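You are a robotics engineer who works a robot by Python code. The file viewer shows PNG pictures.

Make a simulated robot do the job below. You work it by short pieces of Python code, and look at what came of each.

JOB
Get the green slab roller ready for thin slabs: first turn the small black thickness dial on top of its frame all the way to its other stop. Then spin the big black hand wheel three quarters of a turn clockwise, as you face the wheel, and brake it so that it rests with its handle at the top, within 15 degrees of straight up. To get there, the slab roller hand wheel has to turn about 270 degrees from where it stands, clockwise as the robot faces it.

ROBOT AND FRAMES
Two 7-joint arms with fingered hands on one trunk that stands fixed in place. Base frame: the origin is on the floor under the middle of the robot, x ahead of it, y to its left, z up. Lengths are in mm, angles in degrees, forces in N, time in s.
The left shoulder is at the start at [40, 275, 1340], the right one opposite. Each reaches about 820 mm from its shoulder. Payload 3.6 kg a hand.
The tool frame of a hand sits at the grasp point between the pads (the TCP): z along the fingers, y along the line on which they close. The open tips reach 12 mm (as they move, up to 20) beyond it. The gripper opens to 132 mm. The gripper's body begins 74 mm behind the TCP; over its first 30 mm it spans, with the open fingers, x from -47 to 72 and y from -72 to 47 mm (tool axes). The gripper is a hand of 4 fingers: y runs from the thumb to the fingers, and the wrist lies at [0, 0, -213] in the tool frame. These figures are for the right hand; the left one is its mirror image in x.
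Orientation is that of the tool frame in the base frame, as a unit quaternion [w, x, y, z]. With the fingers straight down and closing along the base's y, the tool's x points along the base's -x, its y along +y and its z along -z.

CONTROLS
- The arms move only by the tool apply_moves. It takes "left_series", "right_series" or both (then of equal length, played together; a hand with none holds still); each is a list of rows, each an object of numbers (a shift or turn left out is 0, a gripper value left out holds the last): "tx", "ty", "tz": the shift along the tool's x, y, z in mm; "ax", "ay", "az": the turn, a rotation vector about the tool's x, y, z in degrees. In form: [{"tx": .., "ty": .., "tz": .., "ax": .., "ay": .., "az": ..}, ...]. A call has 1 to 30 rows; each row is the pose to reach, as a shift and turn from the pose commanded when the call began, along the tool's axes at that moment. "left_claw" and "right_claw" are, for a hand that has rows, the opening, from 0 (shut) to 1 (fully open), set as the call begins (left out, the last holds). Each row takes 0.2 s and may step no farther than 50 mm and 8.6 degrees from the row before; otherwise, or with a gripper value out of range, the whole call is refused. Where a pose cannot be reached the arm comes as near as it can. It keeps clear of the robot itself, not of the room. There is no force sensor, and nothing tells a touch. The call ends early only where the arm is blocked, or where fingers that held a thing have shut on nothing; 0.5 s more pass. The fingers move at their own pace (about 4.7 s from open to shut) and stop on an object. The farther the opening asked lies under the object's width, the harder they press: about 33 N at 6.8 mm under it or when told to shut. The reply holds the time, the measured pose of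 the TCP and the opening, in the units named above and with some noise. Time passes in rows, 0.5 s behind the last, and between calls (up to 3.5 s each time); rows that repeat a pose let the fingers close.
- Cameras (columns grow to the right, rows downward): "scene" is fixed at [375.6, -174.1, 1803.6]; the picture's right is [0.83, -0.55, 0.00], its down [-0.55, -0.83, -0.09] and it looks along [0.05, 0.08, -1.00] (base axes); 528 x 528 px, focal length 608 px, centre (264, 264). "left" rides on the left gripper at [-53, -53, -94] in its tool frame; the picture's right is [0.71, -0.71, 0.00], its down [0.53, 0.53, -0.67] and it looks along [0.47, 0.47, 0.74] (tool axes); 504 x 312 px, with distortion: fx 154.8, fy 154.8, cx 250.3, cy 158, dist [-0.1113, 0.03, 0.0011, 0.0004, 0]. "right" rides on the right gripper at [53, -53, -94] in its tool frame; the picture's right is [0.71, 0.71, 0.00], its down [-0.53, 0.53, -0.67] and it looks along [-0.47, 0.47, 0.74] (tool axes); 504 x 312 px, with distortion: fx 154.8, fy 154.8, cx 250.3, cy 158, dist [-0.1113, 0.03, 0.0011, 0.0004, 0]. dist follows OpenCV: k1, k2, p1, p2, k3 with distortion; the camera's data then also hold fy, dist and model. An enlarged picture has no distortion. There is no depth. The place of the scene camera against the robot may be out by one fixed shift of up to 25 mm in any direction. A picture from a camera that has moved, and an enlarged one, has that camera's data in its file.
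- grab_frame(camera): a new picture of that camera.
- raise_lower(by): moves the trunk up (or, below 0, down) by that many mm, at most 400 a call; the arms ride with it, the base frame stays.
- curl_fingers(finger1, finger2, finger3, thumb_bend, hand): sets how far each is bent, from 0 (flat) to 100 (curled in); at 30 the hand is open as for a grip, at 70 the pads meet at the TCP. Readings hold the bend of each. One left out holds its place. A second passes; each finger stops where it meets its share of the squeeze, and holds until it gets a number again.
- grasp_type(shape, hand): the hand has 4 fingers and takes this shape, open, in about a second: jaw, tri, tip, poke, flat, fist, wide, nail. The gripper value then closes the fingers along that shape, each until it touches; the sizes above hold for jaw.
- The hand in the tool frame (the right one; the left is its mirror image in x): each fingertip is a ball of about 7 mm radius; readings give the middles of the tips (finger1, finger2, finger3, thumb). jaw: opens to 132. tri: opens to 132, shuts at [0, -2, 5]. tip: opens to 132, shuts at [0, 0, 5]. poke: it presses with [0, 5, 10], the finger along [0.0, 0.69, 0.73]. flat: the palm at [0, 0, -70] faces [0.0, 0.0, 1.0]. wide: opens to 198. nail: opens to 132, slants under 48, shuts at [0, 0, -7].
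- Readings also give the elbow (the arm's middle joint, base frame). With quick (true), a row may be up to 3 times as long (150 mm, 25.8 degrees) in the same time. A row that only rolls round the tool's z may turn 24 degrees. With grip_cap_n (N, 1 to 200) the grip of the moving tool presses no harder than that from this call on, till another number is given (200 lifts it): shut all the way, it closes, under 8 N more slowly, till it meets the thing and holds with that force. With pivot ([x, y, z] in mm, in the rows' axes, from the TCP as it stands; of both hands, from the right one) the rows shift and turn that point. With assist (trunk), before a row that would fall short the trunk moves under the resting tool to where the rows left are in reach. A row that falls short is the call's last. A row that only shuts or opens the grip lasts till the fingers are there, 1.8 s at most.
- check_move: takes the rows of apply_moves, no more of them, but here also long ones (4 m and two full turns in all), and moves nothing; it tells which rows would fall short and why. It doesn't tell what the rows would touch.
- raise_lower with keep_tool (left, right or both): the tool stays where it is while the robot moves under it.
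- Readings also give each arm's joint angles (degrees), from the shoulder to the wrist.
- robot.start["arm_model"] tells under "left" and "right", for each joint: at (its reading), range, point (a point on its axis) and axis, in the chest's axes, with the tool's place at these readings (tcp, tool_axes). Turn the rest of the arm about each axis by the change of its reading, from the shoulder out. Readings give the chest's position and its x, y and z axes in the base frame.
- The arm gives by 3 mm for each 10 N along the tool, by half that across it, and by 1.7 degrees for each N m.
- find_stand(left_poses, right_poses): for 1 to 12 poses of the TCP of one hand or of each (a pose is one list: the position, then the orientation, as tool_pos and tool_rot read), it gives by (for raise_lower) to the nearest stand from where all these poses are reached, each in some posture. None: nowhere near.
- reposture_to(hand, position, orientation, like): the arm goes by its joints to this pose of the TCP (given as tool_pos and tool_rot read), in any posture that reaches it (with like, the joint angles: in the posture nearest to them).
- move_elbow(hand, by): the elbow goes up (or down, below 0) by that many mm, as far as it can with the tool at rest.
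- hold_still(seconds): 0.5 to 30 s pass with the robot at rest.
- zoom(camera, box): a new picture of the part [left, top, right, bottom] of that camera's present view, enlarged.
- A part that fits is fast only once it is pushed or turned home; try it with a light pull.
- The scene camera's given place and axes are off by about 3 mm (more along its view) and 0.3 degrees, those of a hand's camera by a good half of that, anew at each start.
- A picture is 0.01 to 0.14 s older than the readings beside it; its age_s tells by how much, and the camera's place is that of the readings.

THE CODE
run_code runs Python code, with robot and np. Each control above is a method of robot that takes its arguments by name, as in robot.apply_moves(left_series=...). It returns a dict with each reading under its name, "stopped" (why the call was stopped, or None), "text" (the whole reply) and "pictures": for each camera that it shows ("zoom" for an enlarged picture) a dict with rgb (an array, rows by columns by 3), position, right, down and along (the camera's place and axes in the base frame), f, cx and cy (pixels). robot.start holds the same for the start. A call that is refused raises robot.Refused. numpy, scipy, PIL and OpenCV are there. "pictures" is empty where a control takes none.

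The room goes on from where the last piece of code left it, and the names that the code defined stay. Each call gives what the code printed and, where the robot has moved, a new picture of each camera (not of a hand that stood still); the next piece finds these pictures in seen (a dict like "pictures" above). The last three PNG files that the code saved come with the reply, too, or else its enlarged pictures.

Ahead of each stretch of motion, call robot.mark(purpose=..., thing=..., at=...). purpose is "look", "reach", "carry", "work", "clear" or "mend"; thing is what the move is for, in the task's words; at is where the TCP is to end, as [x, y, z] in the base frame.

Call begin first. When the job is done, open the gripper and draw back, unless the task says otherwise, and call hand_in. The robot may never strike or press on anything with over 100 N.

Request:
begin()

```text
The code runs in /workdir/runs/start0.
time_s: 0.0
left_tool_pos: [480.3, 58.2, 1219.7]
left_tool_rot: [0.0, 0.0, 1.0, 0.0]
left_finger_gap: 132.0
left_shape: jaw
left_bend: [30.0, 30.0, 30.0, 30.0]
left_fingertips: [[-72.8, 0.6, 5.7], [1.0, 73.4, 4.8], [73.5, 0.5, 5.4], [0.2, -72.3, 4.7]]
left_joint angles: [105.3, 34.0, -83.8, 79.6, -70.1, 87.2, -24.3]
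left_elbow: [334.7, 313.4, 1437.4]
right_tool_pos: [284.5, -304.9, 1255.1]
right_tool_rot: [0.0, 0.001, 1.0, 0.0]
right_finger_gap: 131.9
right_shape: jaw
right_bend: [30.0, 30.0, 30.0, 30.0]
right_fingertips: [[71.6, 0.2, 5.6], [0.6, 71.7, 5.5], [-72.1, -0.2, 4.6], [0.0, -73.4, 4.5]]
right_joint angles: [-21.4, 130.8, 41.8, 129.0, -50.7, 76.2, 140.5]
right_elbow: [87.0, -511.1, 1518.8]
trunk travel left (down, up): [-591.0, 85.0]
chest position: [0.9, -0.9, 1314.6]
chest axes: [[1.0, -0.0002, -0.0025], [0.0002, 1.0, 0.0], [0.0025, 0.0, 1.0]]
at 0 s; pictures: scene, right, left
```

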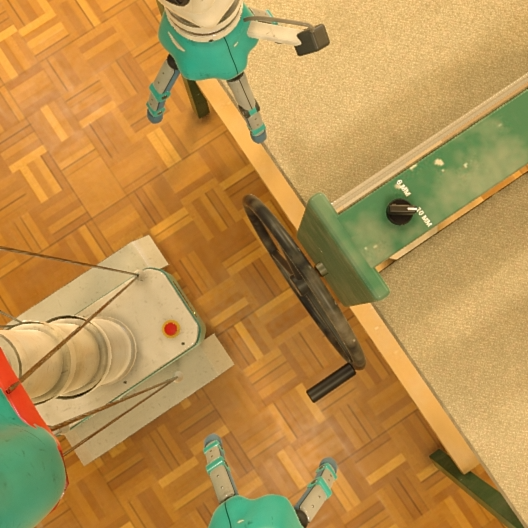

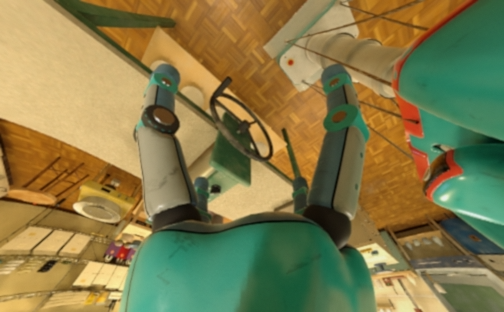

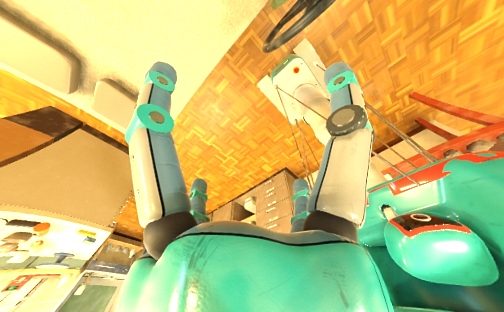

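```python
from PIL import Image
import json
print(robot.start.keys())
print(robot.start['arm_model'])
for k,v in robot.start['pictures'].items():
    print(k,{a:b for a,b in v.items() if a!='rgb'})
z1=robot.zoom(camera='scene',box=[360,168,448,256])
z2=robot.zoom(camera='scene',box=[210,180,440,410])
z3=robot.zoom(camera='right',box=[180,65,300,200])
for z in (z1,z2,z3):
    print({a:(b if a!='rgb' else b.shape) for a,b in z['pictures']['zoom'].items()})
```

```text
dict_keys(['stopped', 'text', 'time_s', 'left_tool_pos', 'left_tool_rot', 'left_finger_gap', 'left_shape', 'left_bend', 'left_fingertips', 'left_joint angles', 'left_elbow', 'right_tool_pos', 'right_tool_rot', 'right_finger_gap', 'right_shape', 'right_bend', 'right_fingertips', 'right_joint angles', 'right_elbow', 'trunk travel left (down, up)', 'chest position', 'chest axes', 'pictures', 'arm_model'])
{'left': {'at': [105.34, 34.0, -83.77, 79.6, -70.1, 87.23, -24.31], 'range': [[-66.0, 170.0], [-23.0, 147.0], [-147.0, 147.0], [2.0, 144.0], [-164.0, 164.0], [-115.0, 115.0], [-172.0, 172.0]], 'point': [[19.0, 214.6, 1.5], [38.4, 275.1, 25.8], [124.8, 294.0, 56.5], [333.6, 310.0, 125.0], [396.6, 236.9, 130.6], [477.2, 58.6, 121.3], [477.3, 58.7, 66.3]], 'axis': [[0.0002, -0.9554, -0.2955], [-0.2652, -0.285, 0.9211], [-0.9229, -0.2016, -0.3281], [0.2939, 0.1816, -0.9384], [-0.4113, 0.9103, 0.0474], [0.9114, 0.4116, 0.0023], [-0.0025, 0.0, 1.0]], 'slides': [False, False, False, False, False, False, False], 'tcp': [477.7, 58.7, -91.6], 'tool_axes': [[-1.0, 0.0001, -0.0025], [0.0001, 1.0, 0.0], [0.0025, 0.0, -1.0]]}, 'right': {'at': [-21.36, 130.81, 41.83, 129.01, -50.71, 76.2, 140.46], 'range': [[-66.0, 170.0], [-23.0, 147.0], [-147.0, 147.0], [2.0, 144.0], [-164.0, 164.0], [-115.0, 115.0], [-172.0, 172.0]], 'point':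 [[19.0, -214.5, 1.5], [11.7, -282.2, 2.8], [25.3, -353.8, 61.6], [83.8, -510.8, 204.6], [161.1, -452.9, 200.9], [282.6, -306.4, 154.9], [282.8, -306.3, 99.9]], 'axis': [[-0.0002, -0.9553, 0.2956], [-0.9315, 0.1077, 0.3473], [0.1455, -0.765, 0.6274], [-0.3729, 0.545, 0.751], [0.6204, 0.7482, -0.2349], [-0.7701, 0.6379, -0.002], [0.0039, 0.0015, -1.0]], 'slides': [False, False, False, False, False, False, False], 'tcp': [283.4, -306.0, -58.0], 'tool_axes': [[-1.0, 0.0017, -0.0039], [0.0017, 1.0, 0.0015], [0.0039, 0.0015, -1.0]]}}
scene {'position': array([ 375.6, -174.1, 1803.6]), 'right': array([ 0.8333, -0.5529,  0.    ]), 'down': array([-0.5504, -0.8295, -0.0949]), 'along': array([ 0.0525,  0.0791, -0.9955]), 'f': 608.1, 'cx': 264.0, 'cy': 264.0, 'age_s': 0.042}
right {'position': array([ 231.7, -359.5, 1347.9]), 'right': array([-0.7045,  0.7097,  0.0019]), 'down': array([0.5277, 0.5221, 0.6701]), 'along': array([ 0.4745,  0.473 , -0.7423]), 'f': 154.8, 'cx': 250.3, 'cy': 158.0, 'fy': 154.8, 'dist': array([-0.1113,  0.03  ,  0.0011,  0.0004,  0.    ]), 'model': 'radial', 'age_s': 0.04}
left {'position': array([ 533.9,    5.5, 1313.2]), 'right': array([-0.7075, -0.7067,  0.002 ]), 'down': array([-0.5237,  0.526 ,  0.6701]), 'along': array([-0.4746,  0.4731, -0.7423]), 'f': 154.8, 'cx': 250.3, 'cy': 158.0, 'fy': 154.8, 'dist': array([-0.1113,  0.03  ,  0.0011,  0.0004,  0.    ]), 'model': 'radial', 'age_s': 0.045}
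{'position': array([ 375.6, -174.1, 1803.6]), 'right': array([ 0.8333, -0.5529,  0.    ]), 'down': array([-0.5504, -0.8295, -0.0949]), 'along': array([ 0.0525,  0.0791, -0.9955]), 'f': 3648.6, 'cx': -576.0, 'cy': 576.0, 'age_s': 0.042, 'rgb': (528, 528, 3)}
{'position': array([ 375.6, -174.1, 1803.6]), 'right': array([ 0.8333, -0.5529,  0.    ]), 'down': array([-0.5504, -0.8295, -0.0949]), 'along': array([ 0.0525,  0.0791, -0.9955]), 'f': 1396.0, 'cx': 124.0, 'cy': 192.8, 'age_s': 0.042, 'rgb': (528, 528, 3)}
{'position': array([ 231.7, -359.5, 1347.9]), 'right': array([-0.7045,  0.7097,  0.0019]), 'down': array([0.5277, 0.5221, 0.6701]), 'along': array([ 0.4745,  0.473 , -0.7423]), 'f': 339.8, 'cx': 276.7, 'cy': 217.6, 'age_s': 0.04, 'rgb': (313, 504, 3)}
at 0 s; pictures: 002_zoom.png, 003_zoom.png, 004_zoom.png
```

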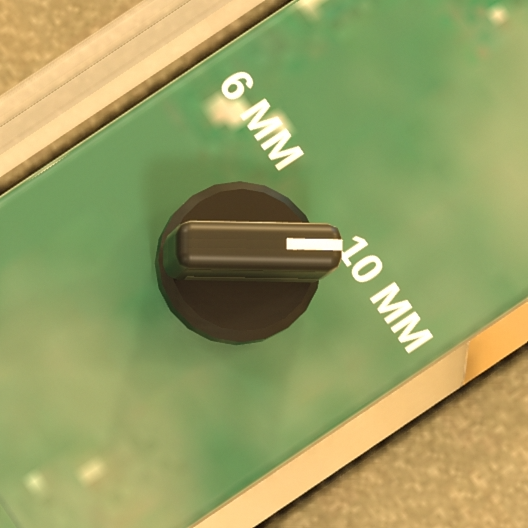

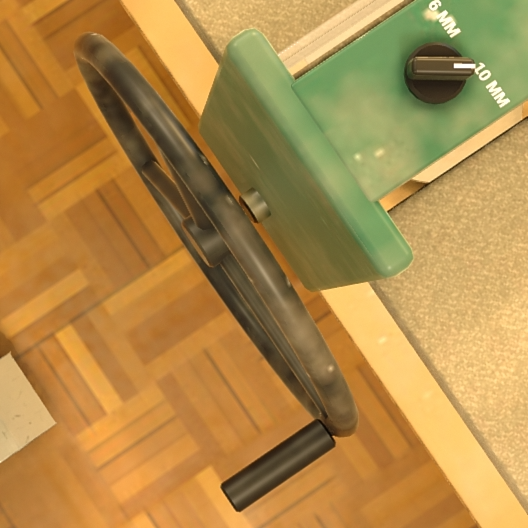

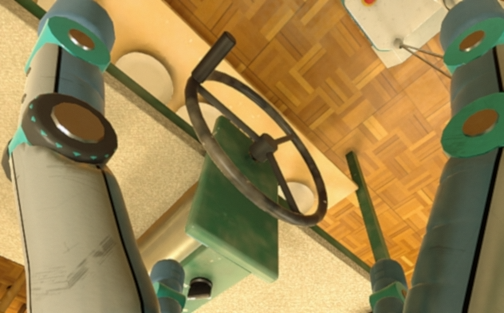

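```python
Z={}
Z['s_dial']=z1['pictures']['zoom'];Z['s_wheel']=z2['pictures']['zoom']
def zm(name,cam,box,scale=2):
    p=robot.zoom(camera=cam,box=box)['pictures']['zoom']
    Z[name]=p
    im=Image.fromarray(p['rgb'])
    im=im.resize((im.width*scale,im.height*scale),Image.LANCZOS)
    im.save(name+'.png')
    print(name,{a:(b if a!='rgb' else b.shape) for a,b in p.items()})
    return p
zm('r_wheel','right',[200,70,284,170])
zm('r_dial','right',[190,160,260,204])
zm('l_wheel','left',[245,0,345,62])
```

```text
r_wheel {'position': array([ 231.7, -359.5, 1347.9]), 'right': array([-0.7045,  0.7097,  0.0019]), 'down': array([0.5277, 0.5221, 0.6701]), 'along': array([ 0.4745,  0.473 , -0.7423]), 'f': 462.6, 'cx': 278.5, 'cy': 276.3, 'age_s': 0.04, 'rgb': (313, 504, 3)}
r_dial {'position': array([ 231.7, -359.5, 1347.9]), 'right': array([-0.7045,  0.7097,  0.0019]), 'down': array([0.5277, 0.5221, 0.6701]), 'along': array([ 0.4745,  0.473 , -0.7423]), 'f': 1070.4, 'cx': 432.4, 'cy': -13.8, 'age_s': 0.04, 'rgb': (313, 504, 3)}
l_wheel {'position': array([ 533.9,    5.5, 1313.2]), 'right': array([-0.7075, -0.7067,  0.002 ]), 'down': array([-0.5237,  0.526 ,  0.6701]), 'along': array([-0.4746,  0.4731, -0.7423]), 'f': 633.3, 'cx': 47.8, 'cy': 723.4, 'age_s': 0.045, 'rgb': (313, 504, 3)}
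at 0 s; pictures: r_wheel.png, r_dial.png, l_wheel.png
```

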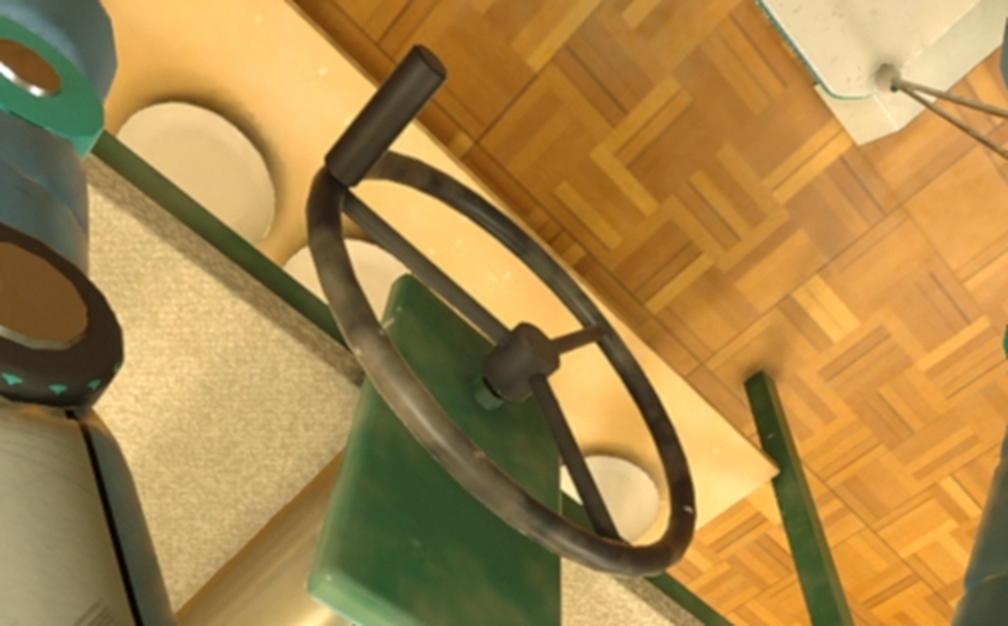

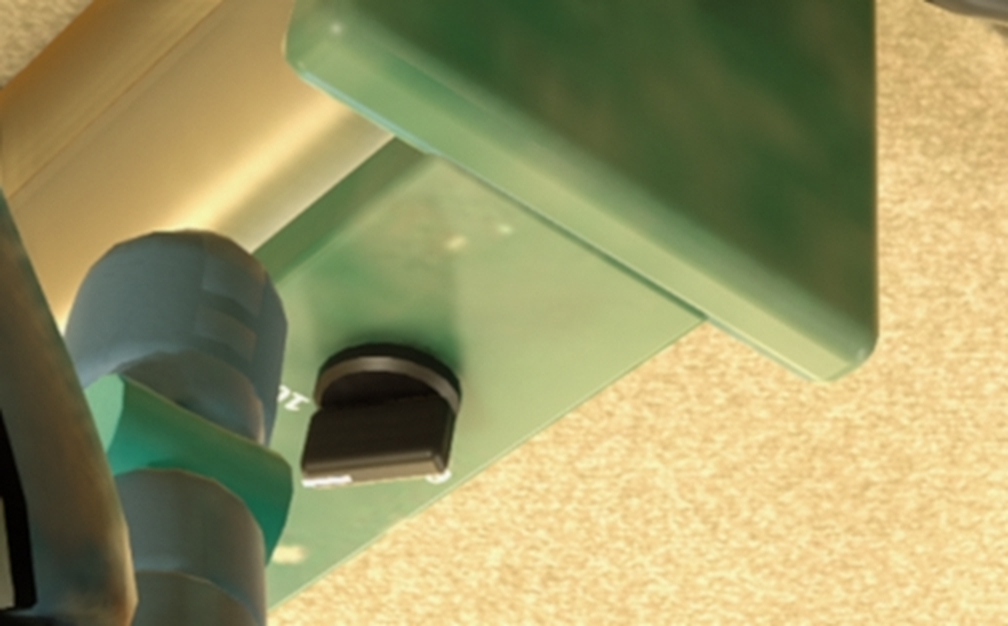

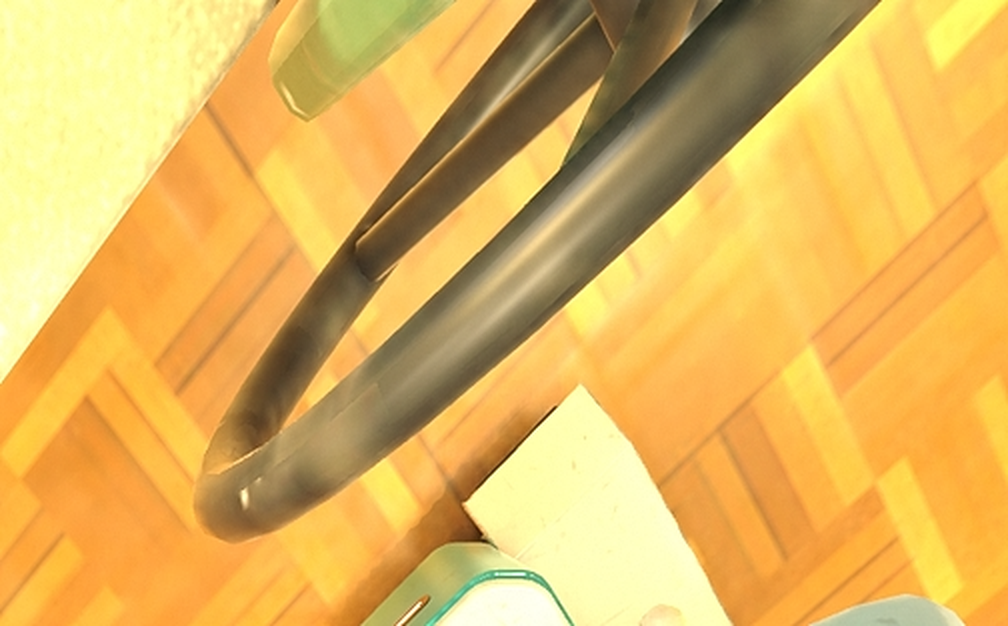

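```python
import cv2
from scipy.spatial.transform import Rotation as Rot
from scipy.optimize import least_squares
def q2R(q): return Rot.from_quat([q[1],q[2],q[3],q[0]]).as_matrix()
def R2q(R):
    q=Rot.from_matrix(R).as_quat(); return [float(q[3]),float(q[0]),float(q[1]),float(q[2])]
def proj(p,X,sh=np.zeros(3)):
    d=np.asarray(X,float)-(p['position']+sh)
    z=d@p['along']
    return np.stack([p['cx']+p['f']*(d@p['right'])/z,p['cy']+p['f']*(d@p['down'])/z],-1)
def ray(p,u,v,sh=np.zeros(3)):
    d=p['along']+p['right']*(u-p['cx'])/p['f']+p['down']*(v-p['cy'])/p['f']
    return p['position']+sh,d/np.linalg.norm(d)
def tri(*rays):
    A=np.zeros((3,3));b=np.zeros(3)
    for o,d in rays:
        M=np.eye(3)-np.outer(d,d);A+=M;b+=M@o
    X=np.linalg.solve(A,b)
    return X,[round(float(np.linalg.norm(np.cross(X-o,d))),2) for o,d in rays]
S=robot.start
tips={}
for h in('left','right'):
    R=q2R(S[h+'_tool_rot']);tips[h]=np.array(S[h+'_tool_pos'])+np.array(S[h+'_fingertips'])@R.T
    print(h,tips[h],proj(S['pictures']['scene'],tips[h]))
def draw(name,pts,sh=np.zeros(3),scale=2,out=None,r=3,col=(255,0,0)):
    p=Z[name]
    im=np.array(Image.fromarray(p['rgb']).resize((p['rgb'].shape[1]*scale,p['rgb'].shape[0]*scale),Image.LANCZOS))
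    for uv in np.atleast_2d(proj(p,pts,sh)):
        cv2.circle(im,(int(round(uv[0]*scale)),int(round(uv[1]*scale))),r,col,-1)
    Image.fromarray(im).save((out or name)+'.png')
zm('s_l','scene',[130,0,340,210]);draw('s_l',np.vstack([tips['left'],S['pictures']['left']['position']]))
zm('s_r','scene',[190,368,350,528]);draw('s_r',tips['right'])
```

```text
left [[ 553.1   58.8 1214. ]
 [ 479.3  131.6 1214.9]
 [ 406.8   58.7 1214.3]
 [ 480.1  -14.1 1215. ]] [[282.93520272  31.5843983 ]
 [182.40818573  12.34818598]
 [161.04692264 109.2884652 ]
 [262.60667008 128.73011813]]
right [[ 212.9005432  -304.55680054 1249.5       ]
 [ 284.04340106 -233.1989434  1249.6       ]
 [ 356.5994558  -305.24419946 1250.5       ]
 [ 284.35320015 -378.2998532  1250.6       ]] [[191.57770988 549.75827187]
 [215.06449678 434.51792743]
 [327.91395873 457.66097021]
 [306.33311816 576.43402861]]
s_l {'position': array([ 375.6, -174.1, 1803.6]), 'right': array([ 0.8333, -0.5529,  0.    ]), 'down': array([-0.5504, -0.8295, -0.0949]), 'along': array([ 0.0525,  0.0791, -0.9955]), 'f': 1529.0, 'cx': 336.9, 'cy': 663.8, 'age_s': 0.042, 'rgb': (528, 528, 3)}
s_r {'position': array([ 375.6, -174.1, 1803.6]), 'right': array([ 0.8333, -0.5529,  0.    ]), 'down': array([-0.5504, -0.8295, -0.0949]), 'along': array([ 0.0525,  0.0791, -0.9955]), 'f': 2006.7, 'cx': 244.2, 'cy': -343.2, 'age_s': 0.042, 'rgb': (528, 528, 3)}
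at 0 s; pictures: s_l.png, s_r.png
```

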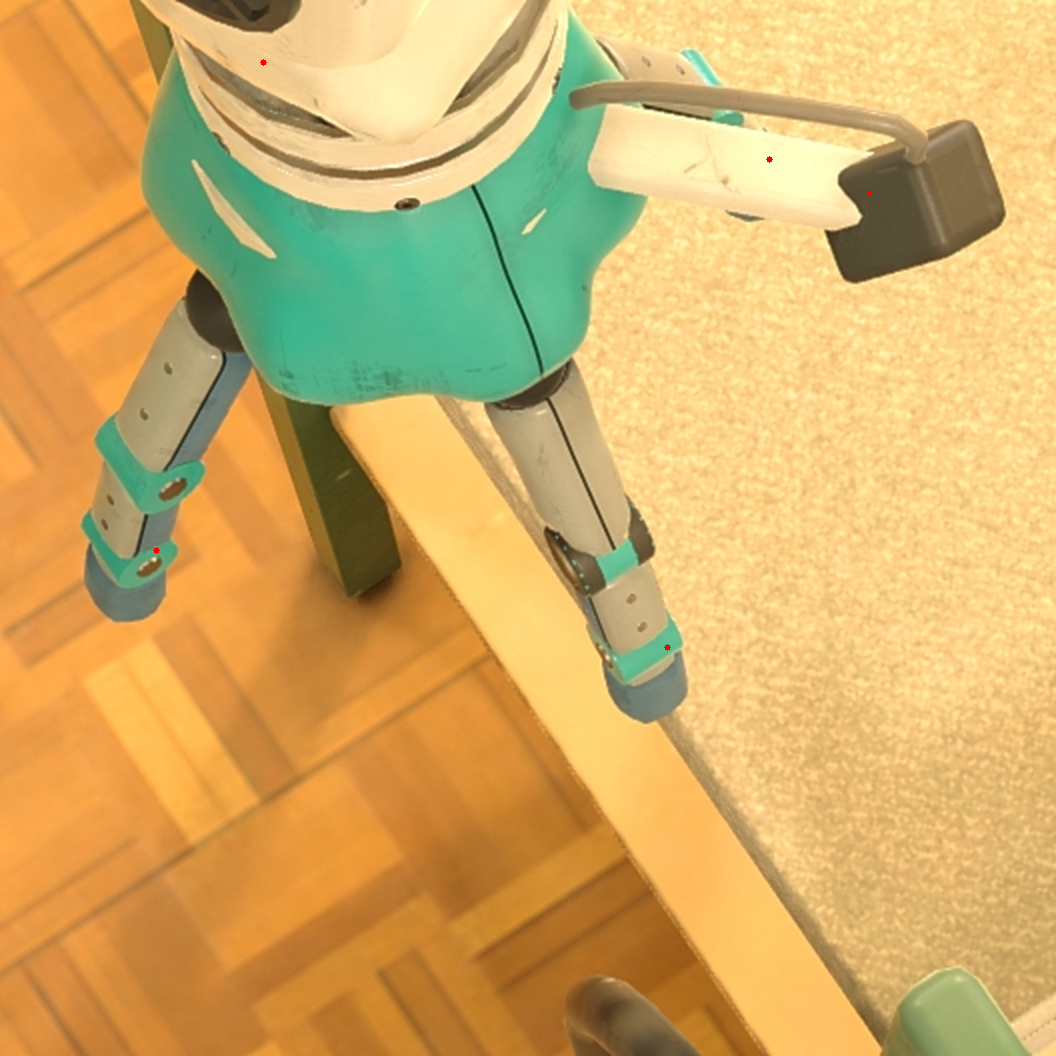

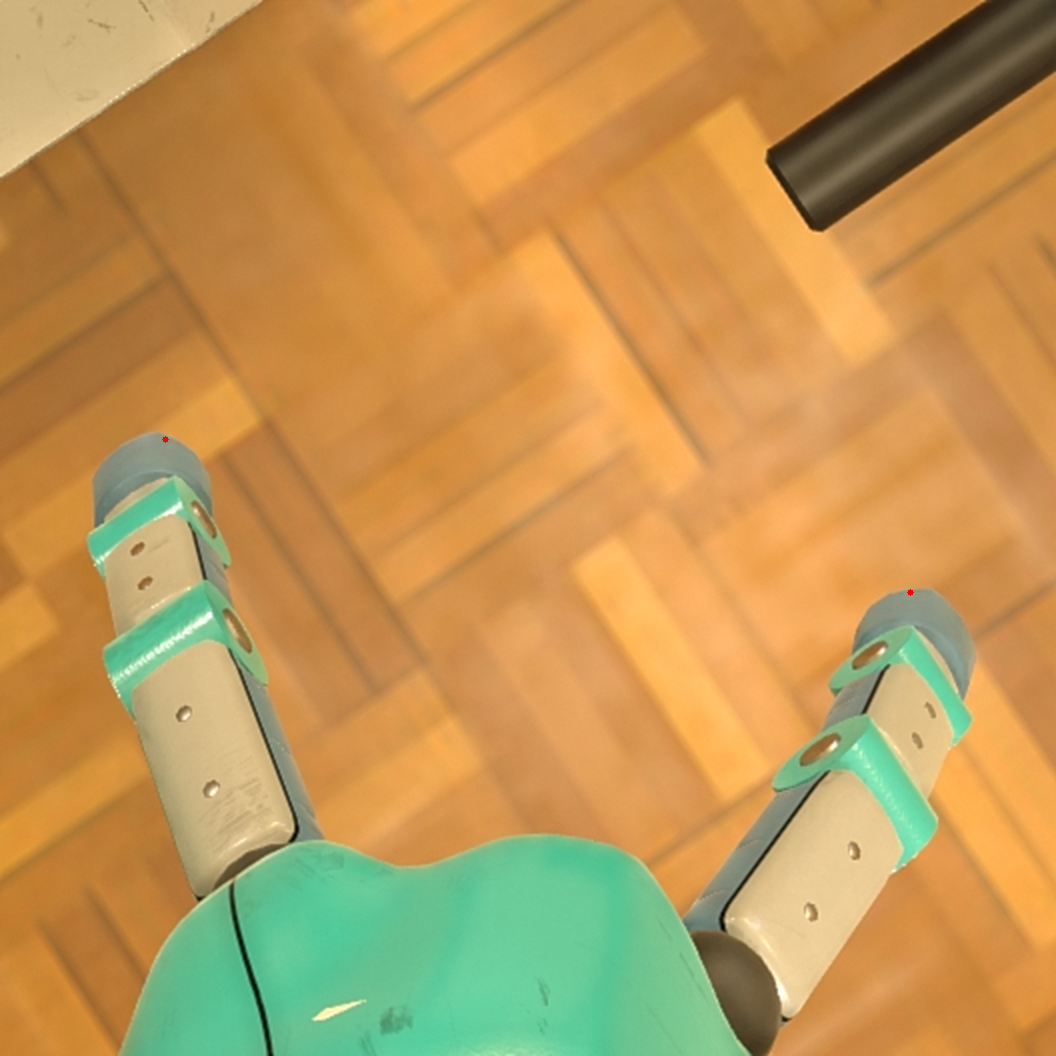

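```python
obs=[('s_l',tips['left'][2],(126,584)),('s_l',tips['left'][3],(648,686)),('s_l',tips['left'][0],(748,184)),('s_r',tips['right'][1],(153,487)),('s_r',tips['right'][2],(914,645))]
def res(sh): return np.concatenate([(proj(Z[n],X,sh)*2-np.array(uv))/(2*Z[n]['f'])*570 for n,X,uv in obs])
r=least_squares(res,np.zeros(3));SH=r.x;print(SH,r.fun.round(1))
def T(*a):
    rs=[]
    for n,u,v,s in a:
        rs.append(ray(Z[n],u/s,v/s,SH if n.startswith('s_') else np.zeros(3)))
    X,e=tri(*rs);return X.round(1),e
print('handle tip',T(('s_r',794,195,2),('r_wheel',428,62,2)))
print('handle base',T(('s_wheel',325,433,1),('r_wheel',341,172,2)))
print('hub front',T(('s_wheel',198,243,1),('r_wheel',538,345,2)))
print('dial pointer tip top',T(('s_dial',342,245,1),('r_dial',303,484,2)))
print('dial pointer inner top',T(('s_dial',287,244,1),('r_dial',352,480,2)))
print('dial tail top',T(('s_dial',180,243,1),('r_dial',444,472,2)))
print('spot1',T(('s_dial',92,470,1),('r_dial',456,243,2)))
print('spot2',T(('s_dial',36,482,1),('r_dial',505,229,2)))
print('"1"',T(('s_dial',354,249,1),('r_dial',297,403,2)))
```

```text
[ 6.06481419  4.2229249  -1.76979738] [ 2.7 -0.7  0.9 -1.4  1.5  0.7 -1.3  0.9 -3.2  0.3]
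handle tip (array([ 376.6, -311.8,  805.9]), [0.41, 0.41])
handle base (array([ 458. , -310.6,  802.9]), [0.8, 0.8])
hub front (array([ 458.9, -150. ,  800.2]), [0.2, 0.2])
dial pointer tip top (array([ 615.2, -158.5, 1063.4]), [0.05, 0.05])
dial pointer inner top (array([ 605.7, -151.9, 1063.8]), [0.16, 0.16])
dial tail top (array([ 587.3, -139.7, 1064.8]), [0.13, 0.13])
spot1 (array([ 552.1, -168.3, 1036. ]), [0.1, 0.1])
spot2 (array([ 540.7, -163.7, 1036.2]), [0.24, 0.24])
"1" (array([ 625.2, -159.9, 1036.3]), [0.27, 0.27])
at 0 s; pictures: none, as the robot has not moved
```

```python
def onz(n,u,v,z,s=1):
    o,d=ray(Z[n],u/s,v/s,SH if n.startswith('s_') else np.zeros(3));return o+d*(z-o[2])/d[2]
def onx(n,u,v,x,s=1):
    o,d=ray(Z[n],u/s,v/s,SH if n.startswith('s_') else np.zeros(3));return o+d*(x-o[0])/d[0]
c=onz('s_dial',238,263,1038.5);print('disc',c)
for nm,uv in dict(l6=(262,120),l10=(387,294)).items():
    P=onz('s_dial',*uv,1036);d=P-c;print(nm,P,np.degrees(np.arctan2(d[1],d[0])),np.linalg.norm(d))
for uv in [(176,243),(342,245),(260,222),(260,267)]:
    print(uv,onz('s_dial',*uv,1063))
a=onz('s_dial',0,196,1036);b=onz('s_dial',297,0,1036);print(a,b,np.degrees(np.arctan2(*(b-a)[[1,0]])))
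a=onz('s_dial',190,527,1036);b=onz('s_dial',527,300,1036);print(a,b,np.degrees(np.arctan2(*(b-a)[[1,0]])))
# rim centre line points
pts={'r_wheel':[(322,215),(335,280),(365,340),(410,405),(470,470),(540,527),(600,555),(650,560),(678,530),(678,480),(655,410),(610,335),(560,275),(500,222),(440,183),(395,167)],
     'l_wheel':[(790,30),(680,130),(560,245),(440,360),(330,455),(250,505),(222,495),(235,440),(280,370),(330,300)],
     's_wheel':[(92*2,50*2),(130*2,92*2),(175*2,150*2),(265*2,275*2),(310*2,345*2),(340*2,405*2),(110*2,115*2),(140*2,165*2)]}
def wheel(par,th):
    cx,cy,cz,R,yaw=par
    ey=np.array([-np.sin(yaw),np.cos(yaw),0])
    return np.array([cx,cy,cz])+R*(np.outer(np.cos(th),ey)+np.outer(np.sin(th),[0,0,1]))
TH=np.linspace(0,2*np.pi,7200)
def res(par):
    W=wheel(par,TH);out=[]
    for n,l in pts.items():
        for u,v in l:
            o,d=ray(Z[n],u/2,v/2,SH if n.startswith('s_') else np.zeros(3))
            out.append(np.linalg.norm(np.cross(W-o,d),axis=1).min())
    return np.array(out)
r=least_squares(res,[472,-150,800,160,0],x_scale=[1,1,1,1,.01],diff_step=None);print(r.x,np.degrees(r.x[4]),r.fun.round(1));WP=r.x
for n in pts: draw(n,np.vstack([wheel(WP,TH[::100]),WP[:3]]),SH if n.startswith('s_') else np.zeros(3))
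```

```text
disc [ 602.48270844 -149.07428331 1038.5       ]
l6 [ 625.10640146 -126.44702575 1036.        ] 45.00451335005997 32.094770137443206
l10 [ 625.77419691 -171.98407173 1036.        ] -44.52665152025077 32.765863952299846
(176, 243) [ 587.1653224  -139.29300034 1063.        ]
(342, 245) [ 615.31165363 -158.46734528 1063.        ]
(260, 222) [ 604.02340795 -145.23503605 1063.        ]
(260, 267) [ 598.68072358 -152.9189149  1063.        ]
[ 569.2154986  -109.11019617 1036.        ] [ 646.26343484 -109.14303426 1036.        ] -0.024419654164984116
[ 562.5551812  -189.77933512 1036.        ] [ 649.81065735 -189.48001851 1036.        ] 0.19654366776158108
[ 4.69550492e+02 -1.51291555e+02  8.00005439e+02  1.61982482e+02
  5.82061258e-03] 0.3334965349505653 [2.  0.2 0.3 1.  1.4 2.3 1.3 0.9 2.6 2.8 0.1 1.8 2.3 1.  0.1 1.9 1.4 0.2
 0.7 0.4 0.1 0.6 0.3 2.9 2.3 1.9 1.3 2.3 2.2 0.1 1.  0.3 3.8 3.6]
at 0 s; pictures: r_wheel.png, l_wheel.png, s_wheel.png
```

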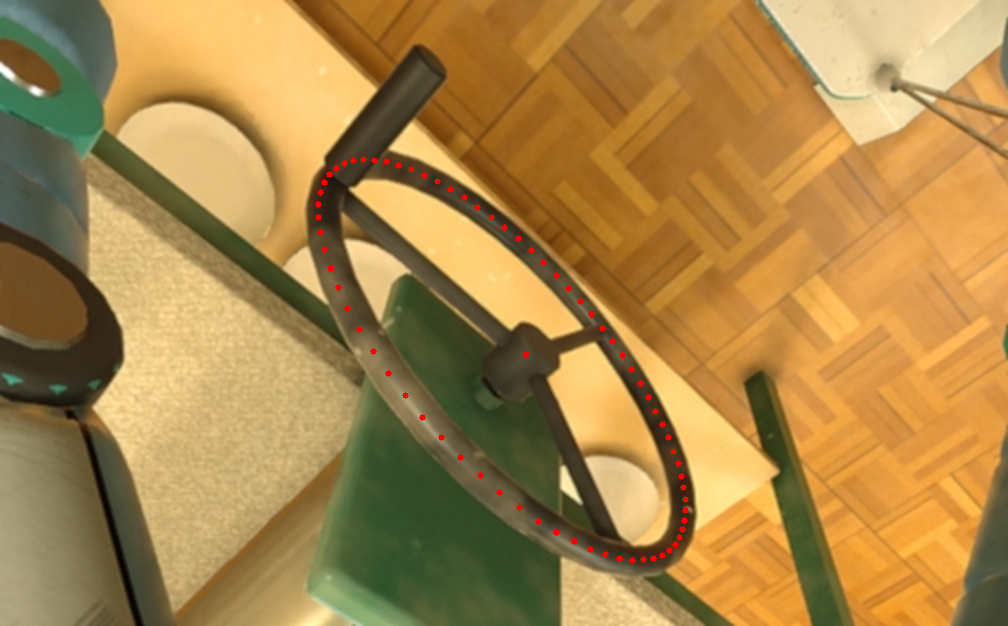

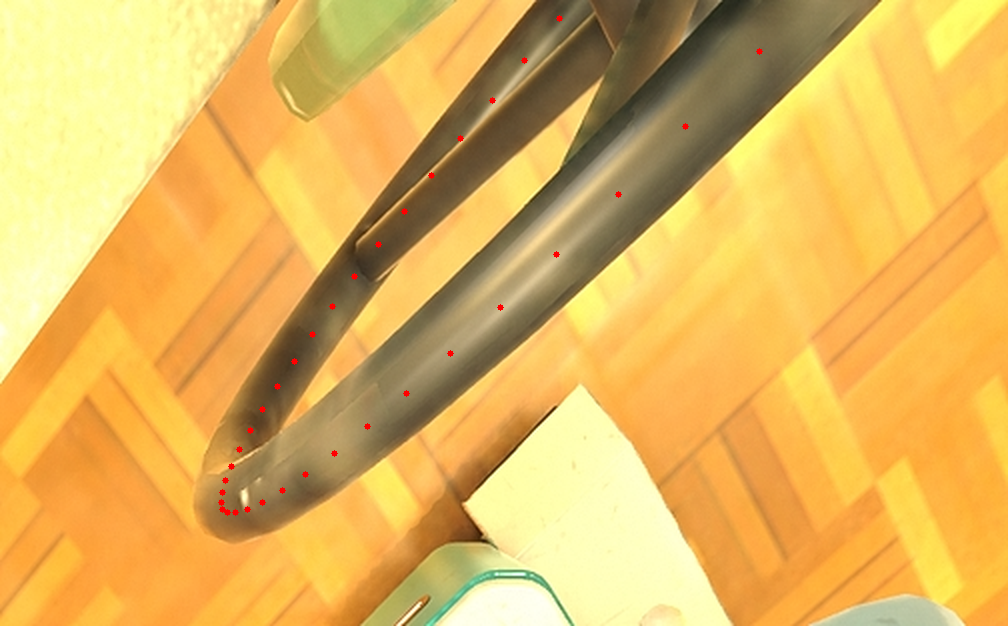

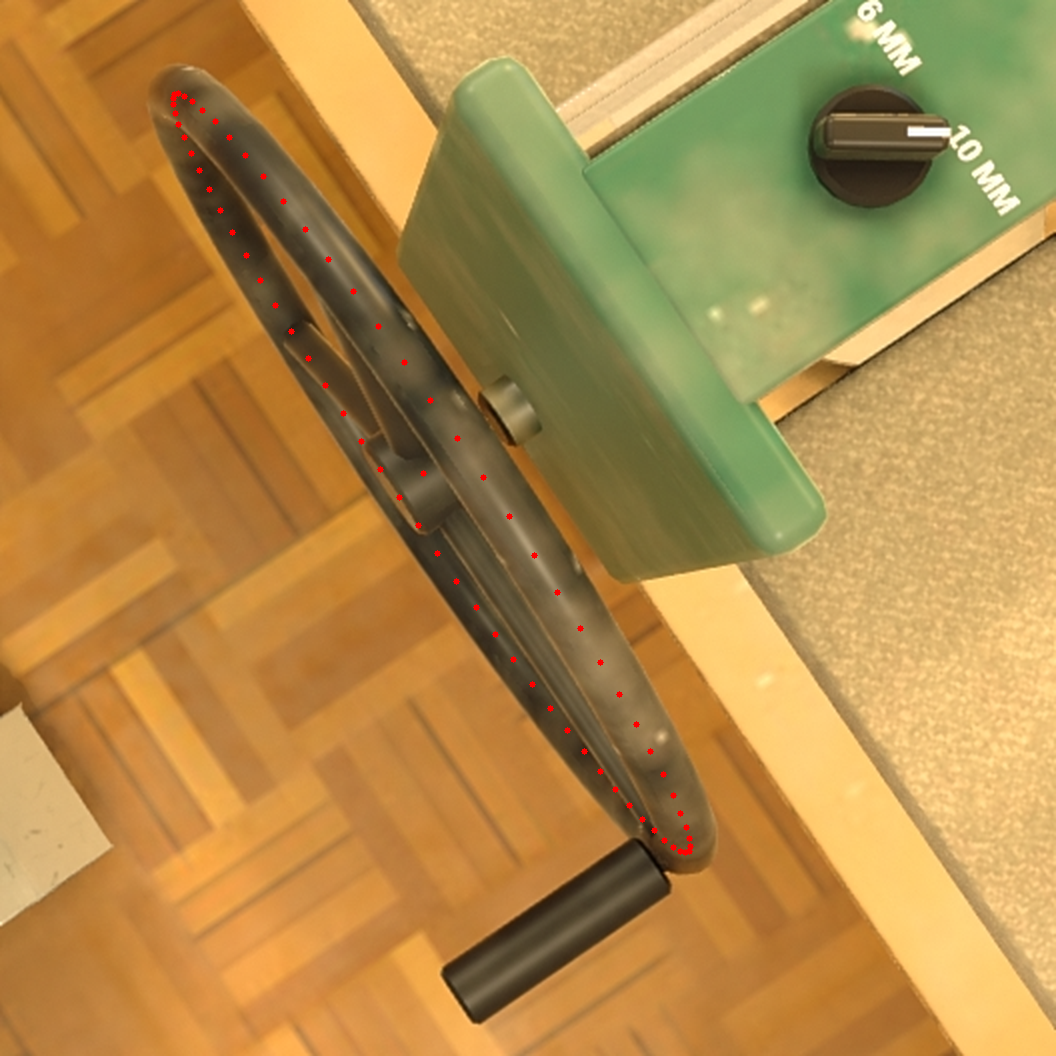

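```python
print('plate corner R',T(('s_wheel',392,268,1),('r_dial',300,62,2)))
print('plate corner L',T(('s_wheel',240,38,1),('r_dial',855,365,2)))
print('beam/plate L',T(('s_wheel',293,85,1),('r_dial',706,321,2)))
print('beam/plate R',T(('s_wheel',374,201,1),('r_dial',432,155,2)))
for uv in [(254,30),(413,255),(390,277),(228,45)]:
    print(uv,onz('s_wheel',*uv,1045).round(1))
def Rdown(yaw):  # tool z down; yaw about base z from the start orientation
    return Rot.from_euler('z',yaw,degrees=True).as_matrix()@np.diag([-1,1,-1.])
def Rfwd(roll): # tool z along +x ; roll about +x (clockwise as robot faces it)
    R0=np.array([[0,0,1],[0,1,0],[-1,0,0.]])
    return Rot.from_euler('x',roll,degrees=True).as_matrix()@R0
WC=np.array([470,-150.5,800.5]);WR=160.3
def hpos(a,x=405): # a: clockwise from the right
    a=np.radians(a);return np.array([x,WC[1]-WR*np.cos(a),WC[2]-WR*np.sin(a)])
D=np.array([602.2,-149.1,1056])
print(robot.find_stand(right_poses=[list(D)+R2q(Rdown(y)) for y in(-34,0,36)]))
print(robot.find_stand(right_poses=[list(hpos(a))+R2q(Rfwd(0)) for a in range(0,271,45)]))
print(robot.find_stand(right_poses=[list(hpos(a))+R2q(Rfwd(a-135)) for a in range(0,271,45)]+[list(hpos(0,350))+R2q(Rfwd(-135)),list(hpos(270,350))+R2q(Rfwd(135))]+[list(D)+R2q(Rdown(y)) for y in(-34,36)]))
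AM=S['arm_model']
def fk(h,q,chest=np.array(S['chest position']),CA=np.array(S['chest axes']).T):
    m=AM[h];R=np.eye(3);t=np.zeros(3);P=[]
    for i in range(7):
        p=np.array(m['point'][i]);a=np.array(m['axis'][i]);a=a/np.linalg.norm(a)
        P.append(R@p+t)
        Ri=Rot.from_rotvec(a*np.radians(q[i]-m['at'][i])).as_matrix()
        t=R@(p-Ri@p)+t;R=R@Ri
    return chest+CA@(R@np.array(m['tcp'])+t),CA@R@np.array(m['tool_axes']).T,np.array(P)@CA.T+chest
print(fk('right',S['right_joint angles']))
```

```text
plate corner R (array([ 521.7, -226.3, 1042.5]), [2.33, 2.33])
plate corner L (array([ 524.2,  -72. , 1032.8]), [0.27, 0.27])
beam/plate L (array([ 533.4, -110.8, 1036.1]), [0.08, 0.08])
beam/plate R (array([ 534.4, -188.8, 1034.6]), [0.27, 0.27])
(254, 30) [ 531.   -74.3 1045. ]
(413, 255) [ 533.4 -224.6 1045. ]
(390, 277) [ 516.3 -227.5 1045. ]
(228, 45) [ 514.4  -73.3 1045. ]
{'stopped': None, 'text': 'by: None', 'by': None, 'pictures': {}}
{'stopped': None, 'text': 'by: -200.0', 'by': -200.0, 'pictures': {}}
{'stopped': None, 'text': 'by: None', 'by': None, 'pictures': {}}
(array([ 284.02600276, -307.09772809, 1255.6417977 ]), array([[-1.00000648e+00,  3.37192679e-03,  3.17462030e-04],
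       [ 3.36664313e-03,  9.99995372e-01,  1.75662399e-03],
       [-3.14095221e-04,  1.75154921e-03, -1.00001026e+00]]), array([[  19.86085   , -215.4038    , 1316.0525    ],
       [  12.53747   , -283.10082971, 1317.37564628],
       [  26.28907689, -354.71675304, 1376.12112772],
       [  85.17139977, -511.7756786 , 1518.89978066],
       [ 162.51204663, -453.9467607 , 1514.9414697 ],
       [ 283.98860277, -307.5524036 , 1468.54385281],
       [ 283.99158019, -307.43827526, 1413.54334494]]))
at 0 s; pictures: scene
```

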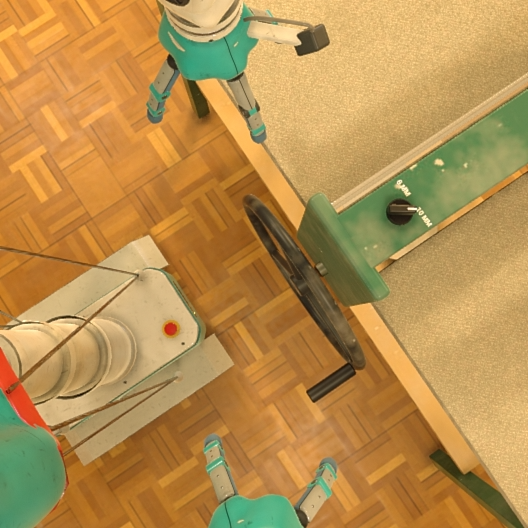

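```python
RG=np.array(AM['right']['range'])
def ik(h,P,R,q0,dz=0,w=0.02,margin=2):
    ch=np.array(S['chest position'])+[0,0,dz]
    def f(q):
        p,r,_=fk(h,q,ch)
        return np.concatenate([p-P,np.degrees(Rot.from_matrix(r@R.T).as_rotvec())*4,w*(q-q0)])
    r=least_squares(f,np.clip(q0,RG[:,0]+margin+.1,RG[:,1]-margin-.1),bounds=(RG[:,0]+margin,RG[:,1]-margin))
    return r.x,np.linalg.norm(r.fun[:6]),fk(h,r.x,ch)[2]
q0=np.array(S['right_joint angles'])
def Rdial(yaw_bar,grip_off,tilt,tiltdir=12):
    # at bar yaw 0: tool leans so that the fingers point away along tiltdir
    ax=Rot.from_euler('z',tiltdir,degrees=True).apply([0,-1,0])
    return Rot.from_euler('z',yaw_bar,degrees=True).as_matrix()@Rot.from_rotvec(ax*np.radians(tilt)).as_matrix()@Rdown(grip_off)
for tilt in (0,5,10,15,20):
    print(tilt,robot.find_stand(right_poses=[list(D)+R2q(Rdial(y,0,tilt)) for y in(-34,0,36,56)])['by'])
    for y in(-34,0,36,56):
        q,e,P=ik('right',D,Rdial(y,0,tilt),q0);print('  ',y,q.round(0),round(e,1),P[3].round(0))
```

```text
0 None
   -34 [-64. 145.  56. 108. -69.  34. 170.] 218.8 [ 198. -479. 1469.]
   0 [-64. 145.  56. 109. -71.  34. 138.] 218.8 [ 198. -479. 1469.]
   36 [-64. 145.  56. 109. -71.  34. 103.] 218.8 [ 198. -479. 1469.]
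   56 [-64. 145.  56. 109. -71.  34.  83.] 218.8 [ 198. -479. 1469.]
5 None
   -34 [-64. 145.  55. 108. -72.  33. 170.] 214.9 [ 198. -479. 1469.]
   0 [-64. 145.  55. 110. -75.  32. 141.] 210.6 [ 198. -479. 1469.]
   36 [-64. 145.  55. 109. -71.  31. 103.] 209.6 [ 198. -479. 1469.]
   56 [-64. 145.  55. 109. -69.  31.  81.] 210.7 [ 198. -479. 1469.]
10 None
   -34 [-64. 145.  55. 108. -75.  32. 170.] 211.9 [ 198. -479. 1469.]
   0 [-64. 145.  55. 110. -80.  29. 145.] 202.9 [ 198. -479. 1469.]
   36 [-64. 145.  54. 109. -71.  28. 103.] 201.0 [ 198. -479. 1468.]
   56 [-64. 145.  54. 108. -66.  28.  79.] 203.2 [ 198. -479. 1468.]
15 None
   -34 [-64. 145.  55. 108. -77.  31. 170.] 210.0 [ 198. -479. 1469.]
   0 [-64. 145.  54. 111. -86.  27. 149.] 196.0 [ 198. -479. 1468.]
   36 [-64. 145.  53. 109. -72.  24. 103.] 193.1 [ 198. -479. 1468.]
   56 [-64. 145.  53. 108. -63.  25.  76.] 196.4 [ 198. -479. 1468.]
20 -100.0
   -34 [-64. 145.  55. 108. -80.  30. 170.] 209.2 [ 198. -479. 1469.]
   0 [-64. 145.  54. 112. -92.  25. 155.] 189.9 [ 198. -479. 1468.]
   36 [-64. 145.  52. 110. -72.  21. 103.] 186.0 [ 198. -480. 1468.]
   56 [-64. 145.  52. 108. -59.  22.  73.] 190.4 [ 198. -480. 1467.]
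at 0 s; pictures: scene
```

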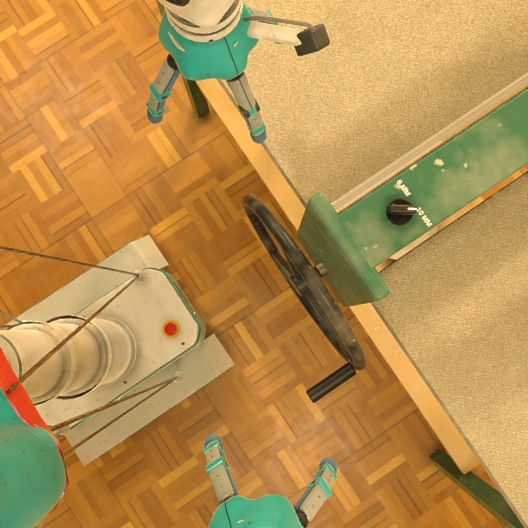

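```python
_m={h:dict(p=np.array(AM[h]['point']),a=np.array(AM[h]['axis'])/np.linalg.norm(AM[h]['axis'],axis=1)[:,None],at=np.array(AM[h]['at']),tcp=np.array(AM[h]['tcp']),ta=np.array(AM[h]['tool_axes']).T) for h in AM}
CH0=np.array(S['chest position']);CA0=np.array(S['chest axes']).T
def skew(a): return np.array([[0,-a[2],a[1]],[a[2],0,-a[0]],[-a[1],a[0],0]])
for h in _m:
    _m[h]['K']=[skew(a) for a in _m[h]['a']];_m[h]['K2']=[K@K for K in _m[h]['K']]
def fk2(h,q,dz=0):
    m=_m[h];R=CA0.copy();t=CH0+[0,0,dz];P=[];A=[]
    th=np.radians(q-m['at'])
    for i in range(7):
        p=m['p'][i];P.append(R@p+t);A.append(R@m['a'][i])
        Ri=np.eye(3)+np.sin(th[i])*m['K'][i]+(1-np.cos(th[i]))*m['K2'][i]
        t=R@(p-Ri@p)+t;R=R@Ri
    return R@m['tcp']+t,R@m['ta'],np.array(P),np.array(A)
def ik2(h,Pt,Rt,q,dz=0,center=0.0,it=60,margin=2):
    q=np.array(q,float);lo=RG[:,0]+margin;hi=RG[:,1]-margin
    for k in range(it):
        p,R,P,A=fk2(h,q,dz)
        e=np.concatenate([Pt-p,200*Rot.from_matrix(Rt@R.T).as_rotvec()])
        if np.linalg.norm(e)<0.05 and (center==0 or k>it-10): break
        J=np.vstack([np.cross(A,p-P).T,200*A.T])
        free=np.ones(7,bool)
        for _ in range(3):
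            Jf=J*free
            Ji=Jf.T@np.linalg.inv(Jf@Jf.T+25*np.eye(6))
            dq=np.degrees(Ji@e)
            if center and k<=it-10:
                u=(q-RG.mean(1))/((RG[:,1]-RG[:,0])/2)
                dq+=((np.eye(7)-np.linalg.pinv(Jf)@Jf)@(-center*u**3))*free
            bad=((q<=lo)&(dq<0))|((q>=hi)&(dq>0))
            if not bad.any():break
            free&=~bad
        dq*=min(1,15/max(np.abs(dq).max(),1e-9))
        q=np.clip(q+dq,lo,hi)
    p,R,P,A=fk2(h,q,dz)
    return q,np.linalg.norm(np.concatenate([Pt-p,200*Rot.from_matrix(Rt@R.T).as_rotvec()])),P
rng=np.random.default_rng(0)
np.set_printoptions(suppress=True,linewidth=160)
for dz in(0,-100,-200):
  for tilt in(0,10,15,20,30):
    out=[]
    for y in(-34,0,36,56):
        q,e,P=ik2('right',D,Rdial(y,0,tilt),[80,10,60,40,0,60,0],dz,center=10)
        out.append(f"{q.round(0)} {e:.0f}")
    print(dz,tilt,*out)
```

```text
0 0 [ 97. -15. 117.  42.  86.  81. 115.] 0 [ 89.   1. 124.   4.  73.  86. 101.] 15 [ 89.   1. 127.   4.  70.  86.  65.] 14 [ 93. -17. 105.  42.  96.  85.  25.] 0
0 10 [107. -21. 135.  58.  76.  64. 110.] 0 [106. -21. 132.  62.  85.  66.  69.] 0 [ 88.   4. 141.   4.  62.  82.  62.] 35 [ 95. -19. 112.  54. 102.  82.  14.] 0
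0 15 [ 89.  -2. 125.   4.  62.  80. 141.] 45 [111. -21. 141.  69.  86.  57.  63.] 0 [102. -21. 124.  65. 101.  73.  26.] 0 [ 87.   6. 145.   4.  65.  82.  38.] 34
0 20 [112. -21. 145.  63.  69.  51. 110.] 13 [113. -21. 145.  73.  90.  52.  57.] 4 [ 87.   6. 139.   4.  71.  78.  56.] 54 [ 97. -18. 118.  62. 109.  81.   4.] 0
0 30 [ 60.  22. -46.  78.  29. -94.  -6.] 0 [113. -21. 145.  78. 104.  50.  44.] 23 [ 85.   9. 145.   4.  75.  75.  49.] 71 [ 99. -17. 125.  67. 116.  82.  -5.] 0
-100 0 [107. -13. 120.  44.  81.  89. 114.] 0 [104. -14. 111.  44.  89.  93.  80.] 0 [103. -14. 108.  44.  91.  94.  44.] 0 [ 98.   4. 129.   4.  70.  96.  45.] 17
-100 10 [114. -21. 125.  60.  80.  77. 108.] 0 [112. -21. 122.  63.  88.  80.  69.] 0 [ 98.   7. 141.   4.  63.  92.  63.] 37 [106. -16. 114.  56.  97.  91.  15.] 0
-100 15 [121. -21. 138.  66.  72.  66. 107.] 0 [119. -21. 134.  71.  85.  70.  65.] 0 [ 97.   8. 145.   4.  62.  90.  61.] 47 [ 97.   9. 145.   4.  66.  92.  40.] 37
-100 20 [ 98.  -1.  85.   4. 101.  89. 141.] 57 [ 97.   4. 100.   4.  98.  87. 101.] 67 [110. -21. 120.  72. 104.  84.  23.] 0 [108. -16. 120.  64. 103.  89.   6.] 0
-100 30 [  72.   28.  -50.   81.   43. -100.   -3.] 0 [126. -21. 145.  84.  97.  56.  49.] 13 [114. -21. 127.  81. 112.  80.  13.] 0 [110. -14. 126.  70. 109.  89.  -1.] 0
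-200 0 [114.  -5. 121.  34.  77.  99. 119.] 0 [112.  -6. 111.  34.  86. 102.  85.] 0 [107.   7. 124.   4.  75. 103.  65.] 7 [110.  -6. 106.  34.  90. 103.  29.] 0
-200 10 [117. -17. 113.  54.  83.  92. 110.] 0 [116. -17. 112.  57.  90.  93.  73.] 0 [115. -13. 113.  54.  92.  96.  37.] 0 [114. -10. 113.  49.  93.  99.  20.] 0
-200 15 [119. -21. 115.  61.  83.  86. 107.] 0 [108.   8. 137.   4.  63.  96. 101.] 45 [117. -14. 116.  61.  95.  94.  33.] 0 [106.  12. 142.   4.  70. 100.  42.] 28
-200 20 [128. -21. 132.  67.  72.  73. 107.] 0 [125. -21. 125.  73.  89.  79.  64.] 0 [105.  12. 122.   4.  89.  97.  61.] 48 [116. -10. 119.  59.  98.  97.  12.] 0
-200 30 [ 97.  38. -73.  78.  72. -91.   3.] 0 [134. -21. 140.  84.  91.  64.  55.] 0 [104.  14. 135.   4.  83.  93.  58.] 67 [103.  16. 145.   4.  79.  97.  37.] 47
at 0 s; pictures: none, as the robot has not moved
```

```python
def rows_from(P0,R0,poses):
    rows=[]
    for P,R in poses:
        t=R0.T@(np.asarray(P)-P0);a=np.degrees(Rot.from_matrix(R0.T@R).as_rotvec())
        rows.append(dict(tx=float(t[0]),ty=float(t[1]),tz=float(t[2]),ax=float(a[0]),ay=float(a[1]),az=float(a[2])))
    return rows
P0=np.array(S['right_tool_pos']);R0=q2R(S['right_tool_rot'])
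for tilt in (0,10,15):
  for y in (-124,-79,-34,0,36,81,126,180):
    print(tilt,y,robot.find_stand(right_poses=[list(D)+R2q(Rdial(0,y,tilt))])['by'],end=' | ')
  print()
for y in(-34,11,56):
    print(robot.check_move(right_series=rows_from(P0,R0,[(D+[0,0,70],Rdown(y)),(D,Rdown(y)),(D,Rdown(y+72))]))['text'])
print(robot.check_move(right_series=rows_from(P0,R0,[(D+[0,0,70],Rdial(-34,0,20)),(D,Rdial(-34,0,20)),(D,Rdial(36,0,20))]))['text'])
PL0=np.array(S['left_tool_pos']);RL0=q2R(S['left_tool_rot'])
for tilt in (20,30,40,50):
    print('left',tilt,robot.find_stand(left_poses=[list(D)+R2q(Rdial(y,0,tilt,-37)) for y in(-34,0,36)])['by'])
```

```text
0 -124 None | 0 -79 None | 0 -34 None | 0 0 None | 0 36 None | 0 81 None | 0 126 None | 0 180 None | 
10 -124 0.0 | 10 -79 0.0 | 10 -34 0.0 | 10 0 0.0 | 10 36 0.0 | 10 81 0.0 | 10 126 0.0 | 10 180 0.0 | 
15 -124 0.0 | 15 -79 0.0 | 15 -34 0.0 | 15 0 0.0 | 15 36 0.0 | 15 81 0.0 | 15 126 0.0 | 15 180 0.0 | 
right hand would fall short: row 1, 2, 3 (row 1: joint 1, 2 at its end (1 is at the shoulder); short by 245.0 mm and 22.0 degrees; another posture of the arm reaches the last pose; with assist the robot looks for a place from which the rows are in reach)
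right fingertips at the last pose, as now bent (base frame): [[546.0, -194.0, 1051.0], [558.0, -93.0, 1051.0], [659.0, -106.0, 1052.0], [648.0, -207.0, 1051.0]]
right hand would fall short: row 1, 2, 3 (row 1: joint 1, 2 at its end (1 is at the shoulder); short by 245.0 mm and 7.0 degrees; another posture of the arm reaches the last pose; with assist the robot looks for a place from which the rows are in reach)
right fingertips at the last pose, as now bent (base frame): [[594.0, -221.0, 1051.0], [531.0, -141.0, 1051.0], [611.0, -78.0, 1052.0], [675.0, -159.0, 1052.0]]
right hand would fall short: row 1, 2, 3 (row 1: joint 1, 2 at its end (1 is at the shoulder); short by 245.0 mm and 36.0 degrees; another posture of the arm reaches the last pose; with assist the robot looks for a place from which the rows are in reach)
right fingertips at the last pose, as now bent (base frame): [[647.0, -207.0, 1051.0], [546.0, -194.0, 1051.0], [558.0, -93.0, 1051.0], [660.0, -105.0, 1052.0]]
right hand would fall short: row 1, 2, 3 (row 1: joint 1, 2 at its end (1 is at the shoulder); short by 230.0 mm and 24.0 degrees; another posture of the arm reaches the last pose; with assist the robot looks for a place from which the rows are in reach)
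right fingertips at the last pose, as now bent (base frame): [[548.0, -188.0, 1027.0], [561.0, -91.0, 1057.0], [659.0, -109.0, 1076.0], [647.0, -207.0, 1047.0]]
left 20 None
left 30 None
left 40 None
left 50 None
at 0 s; pictures: scene
```

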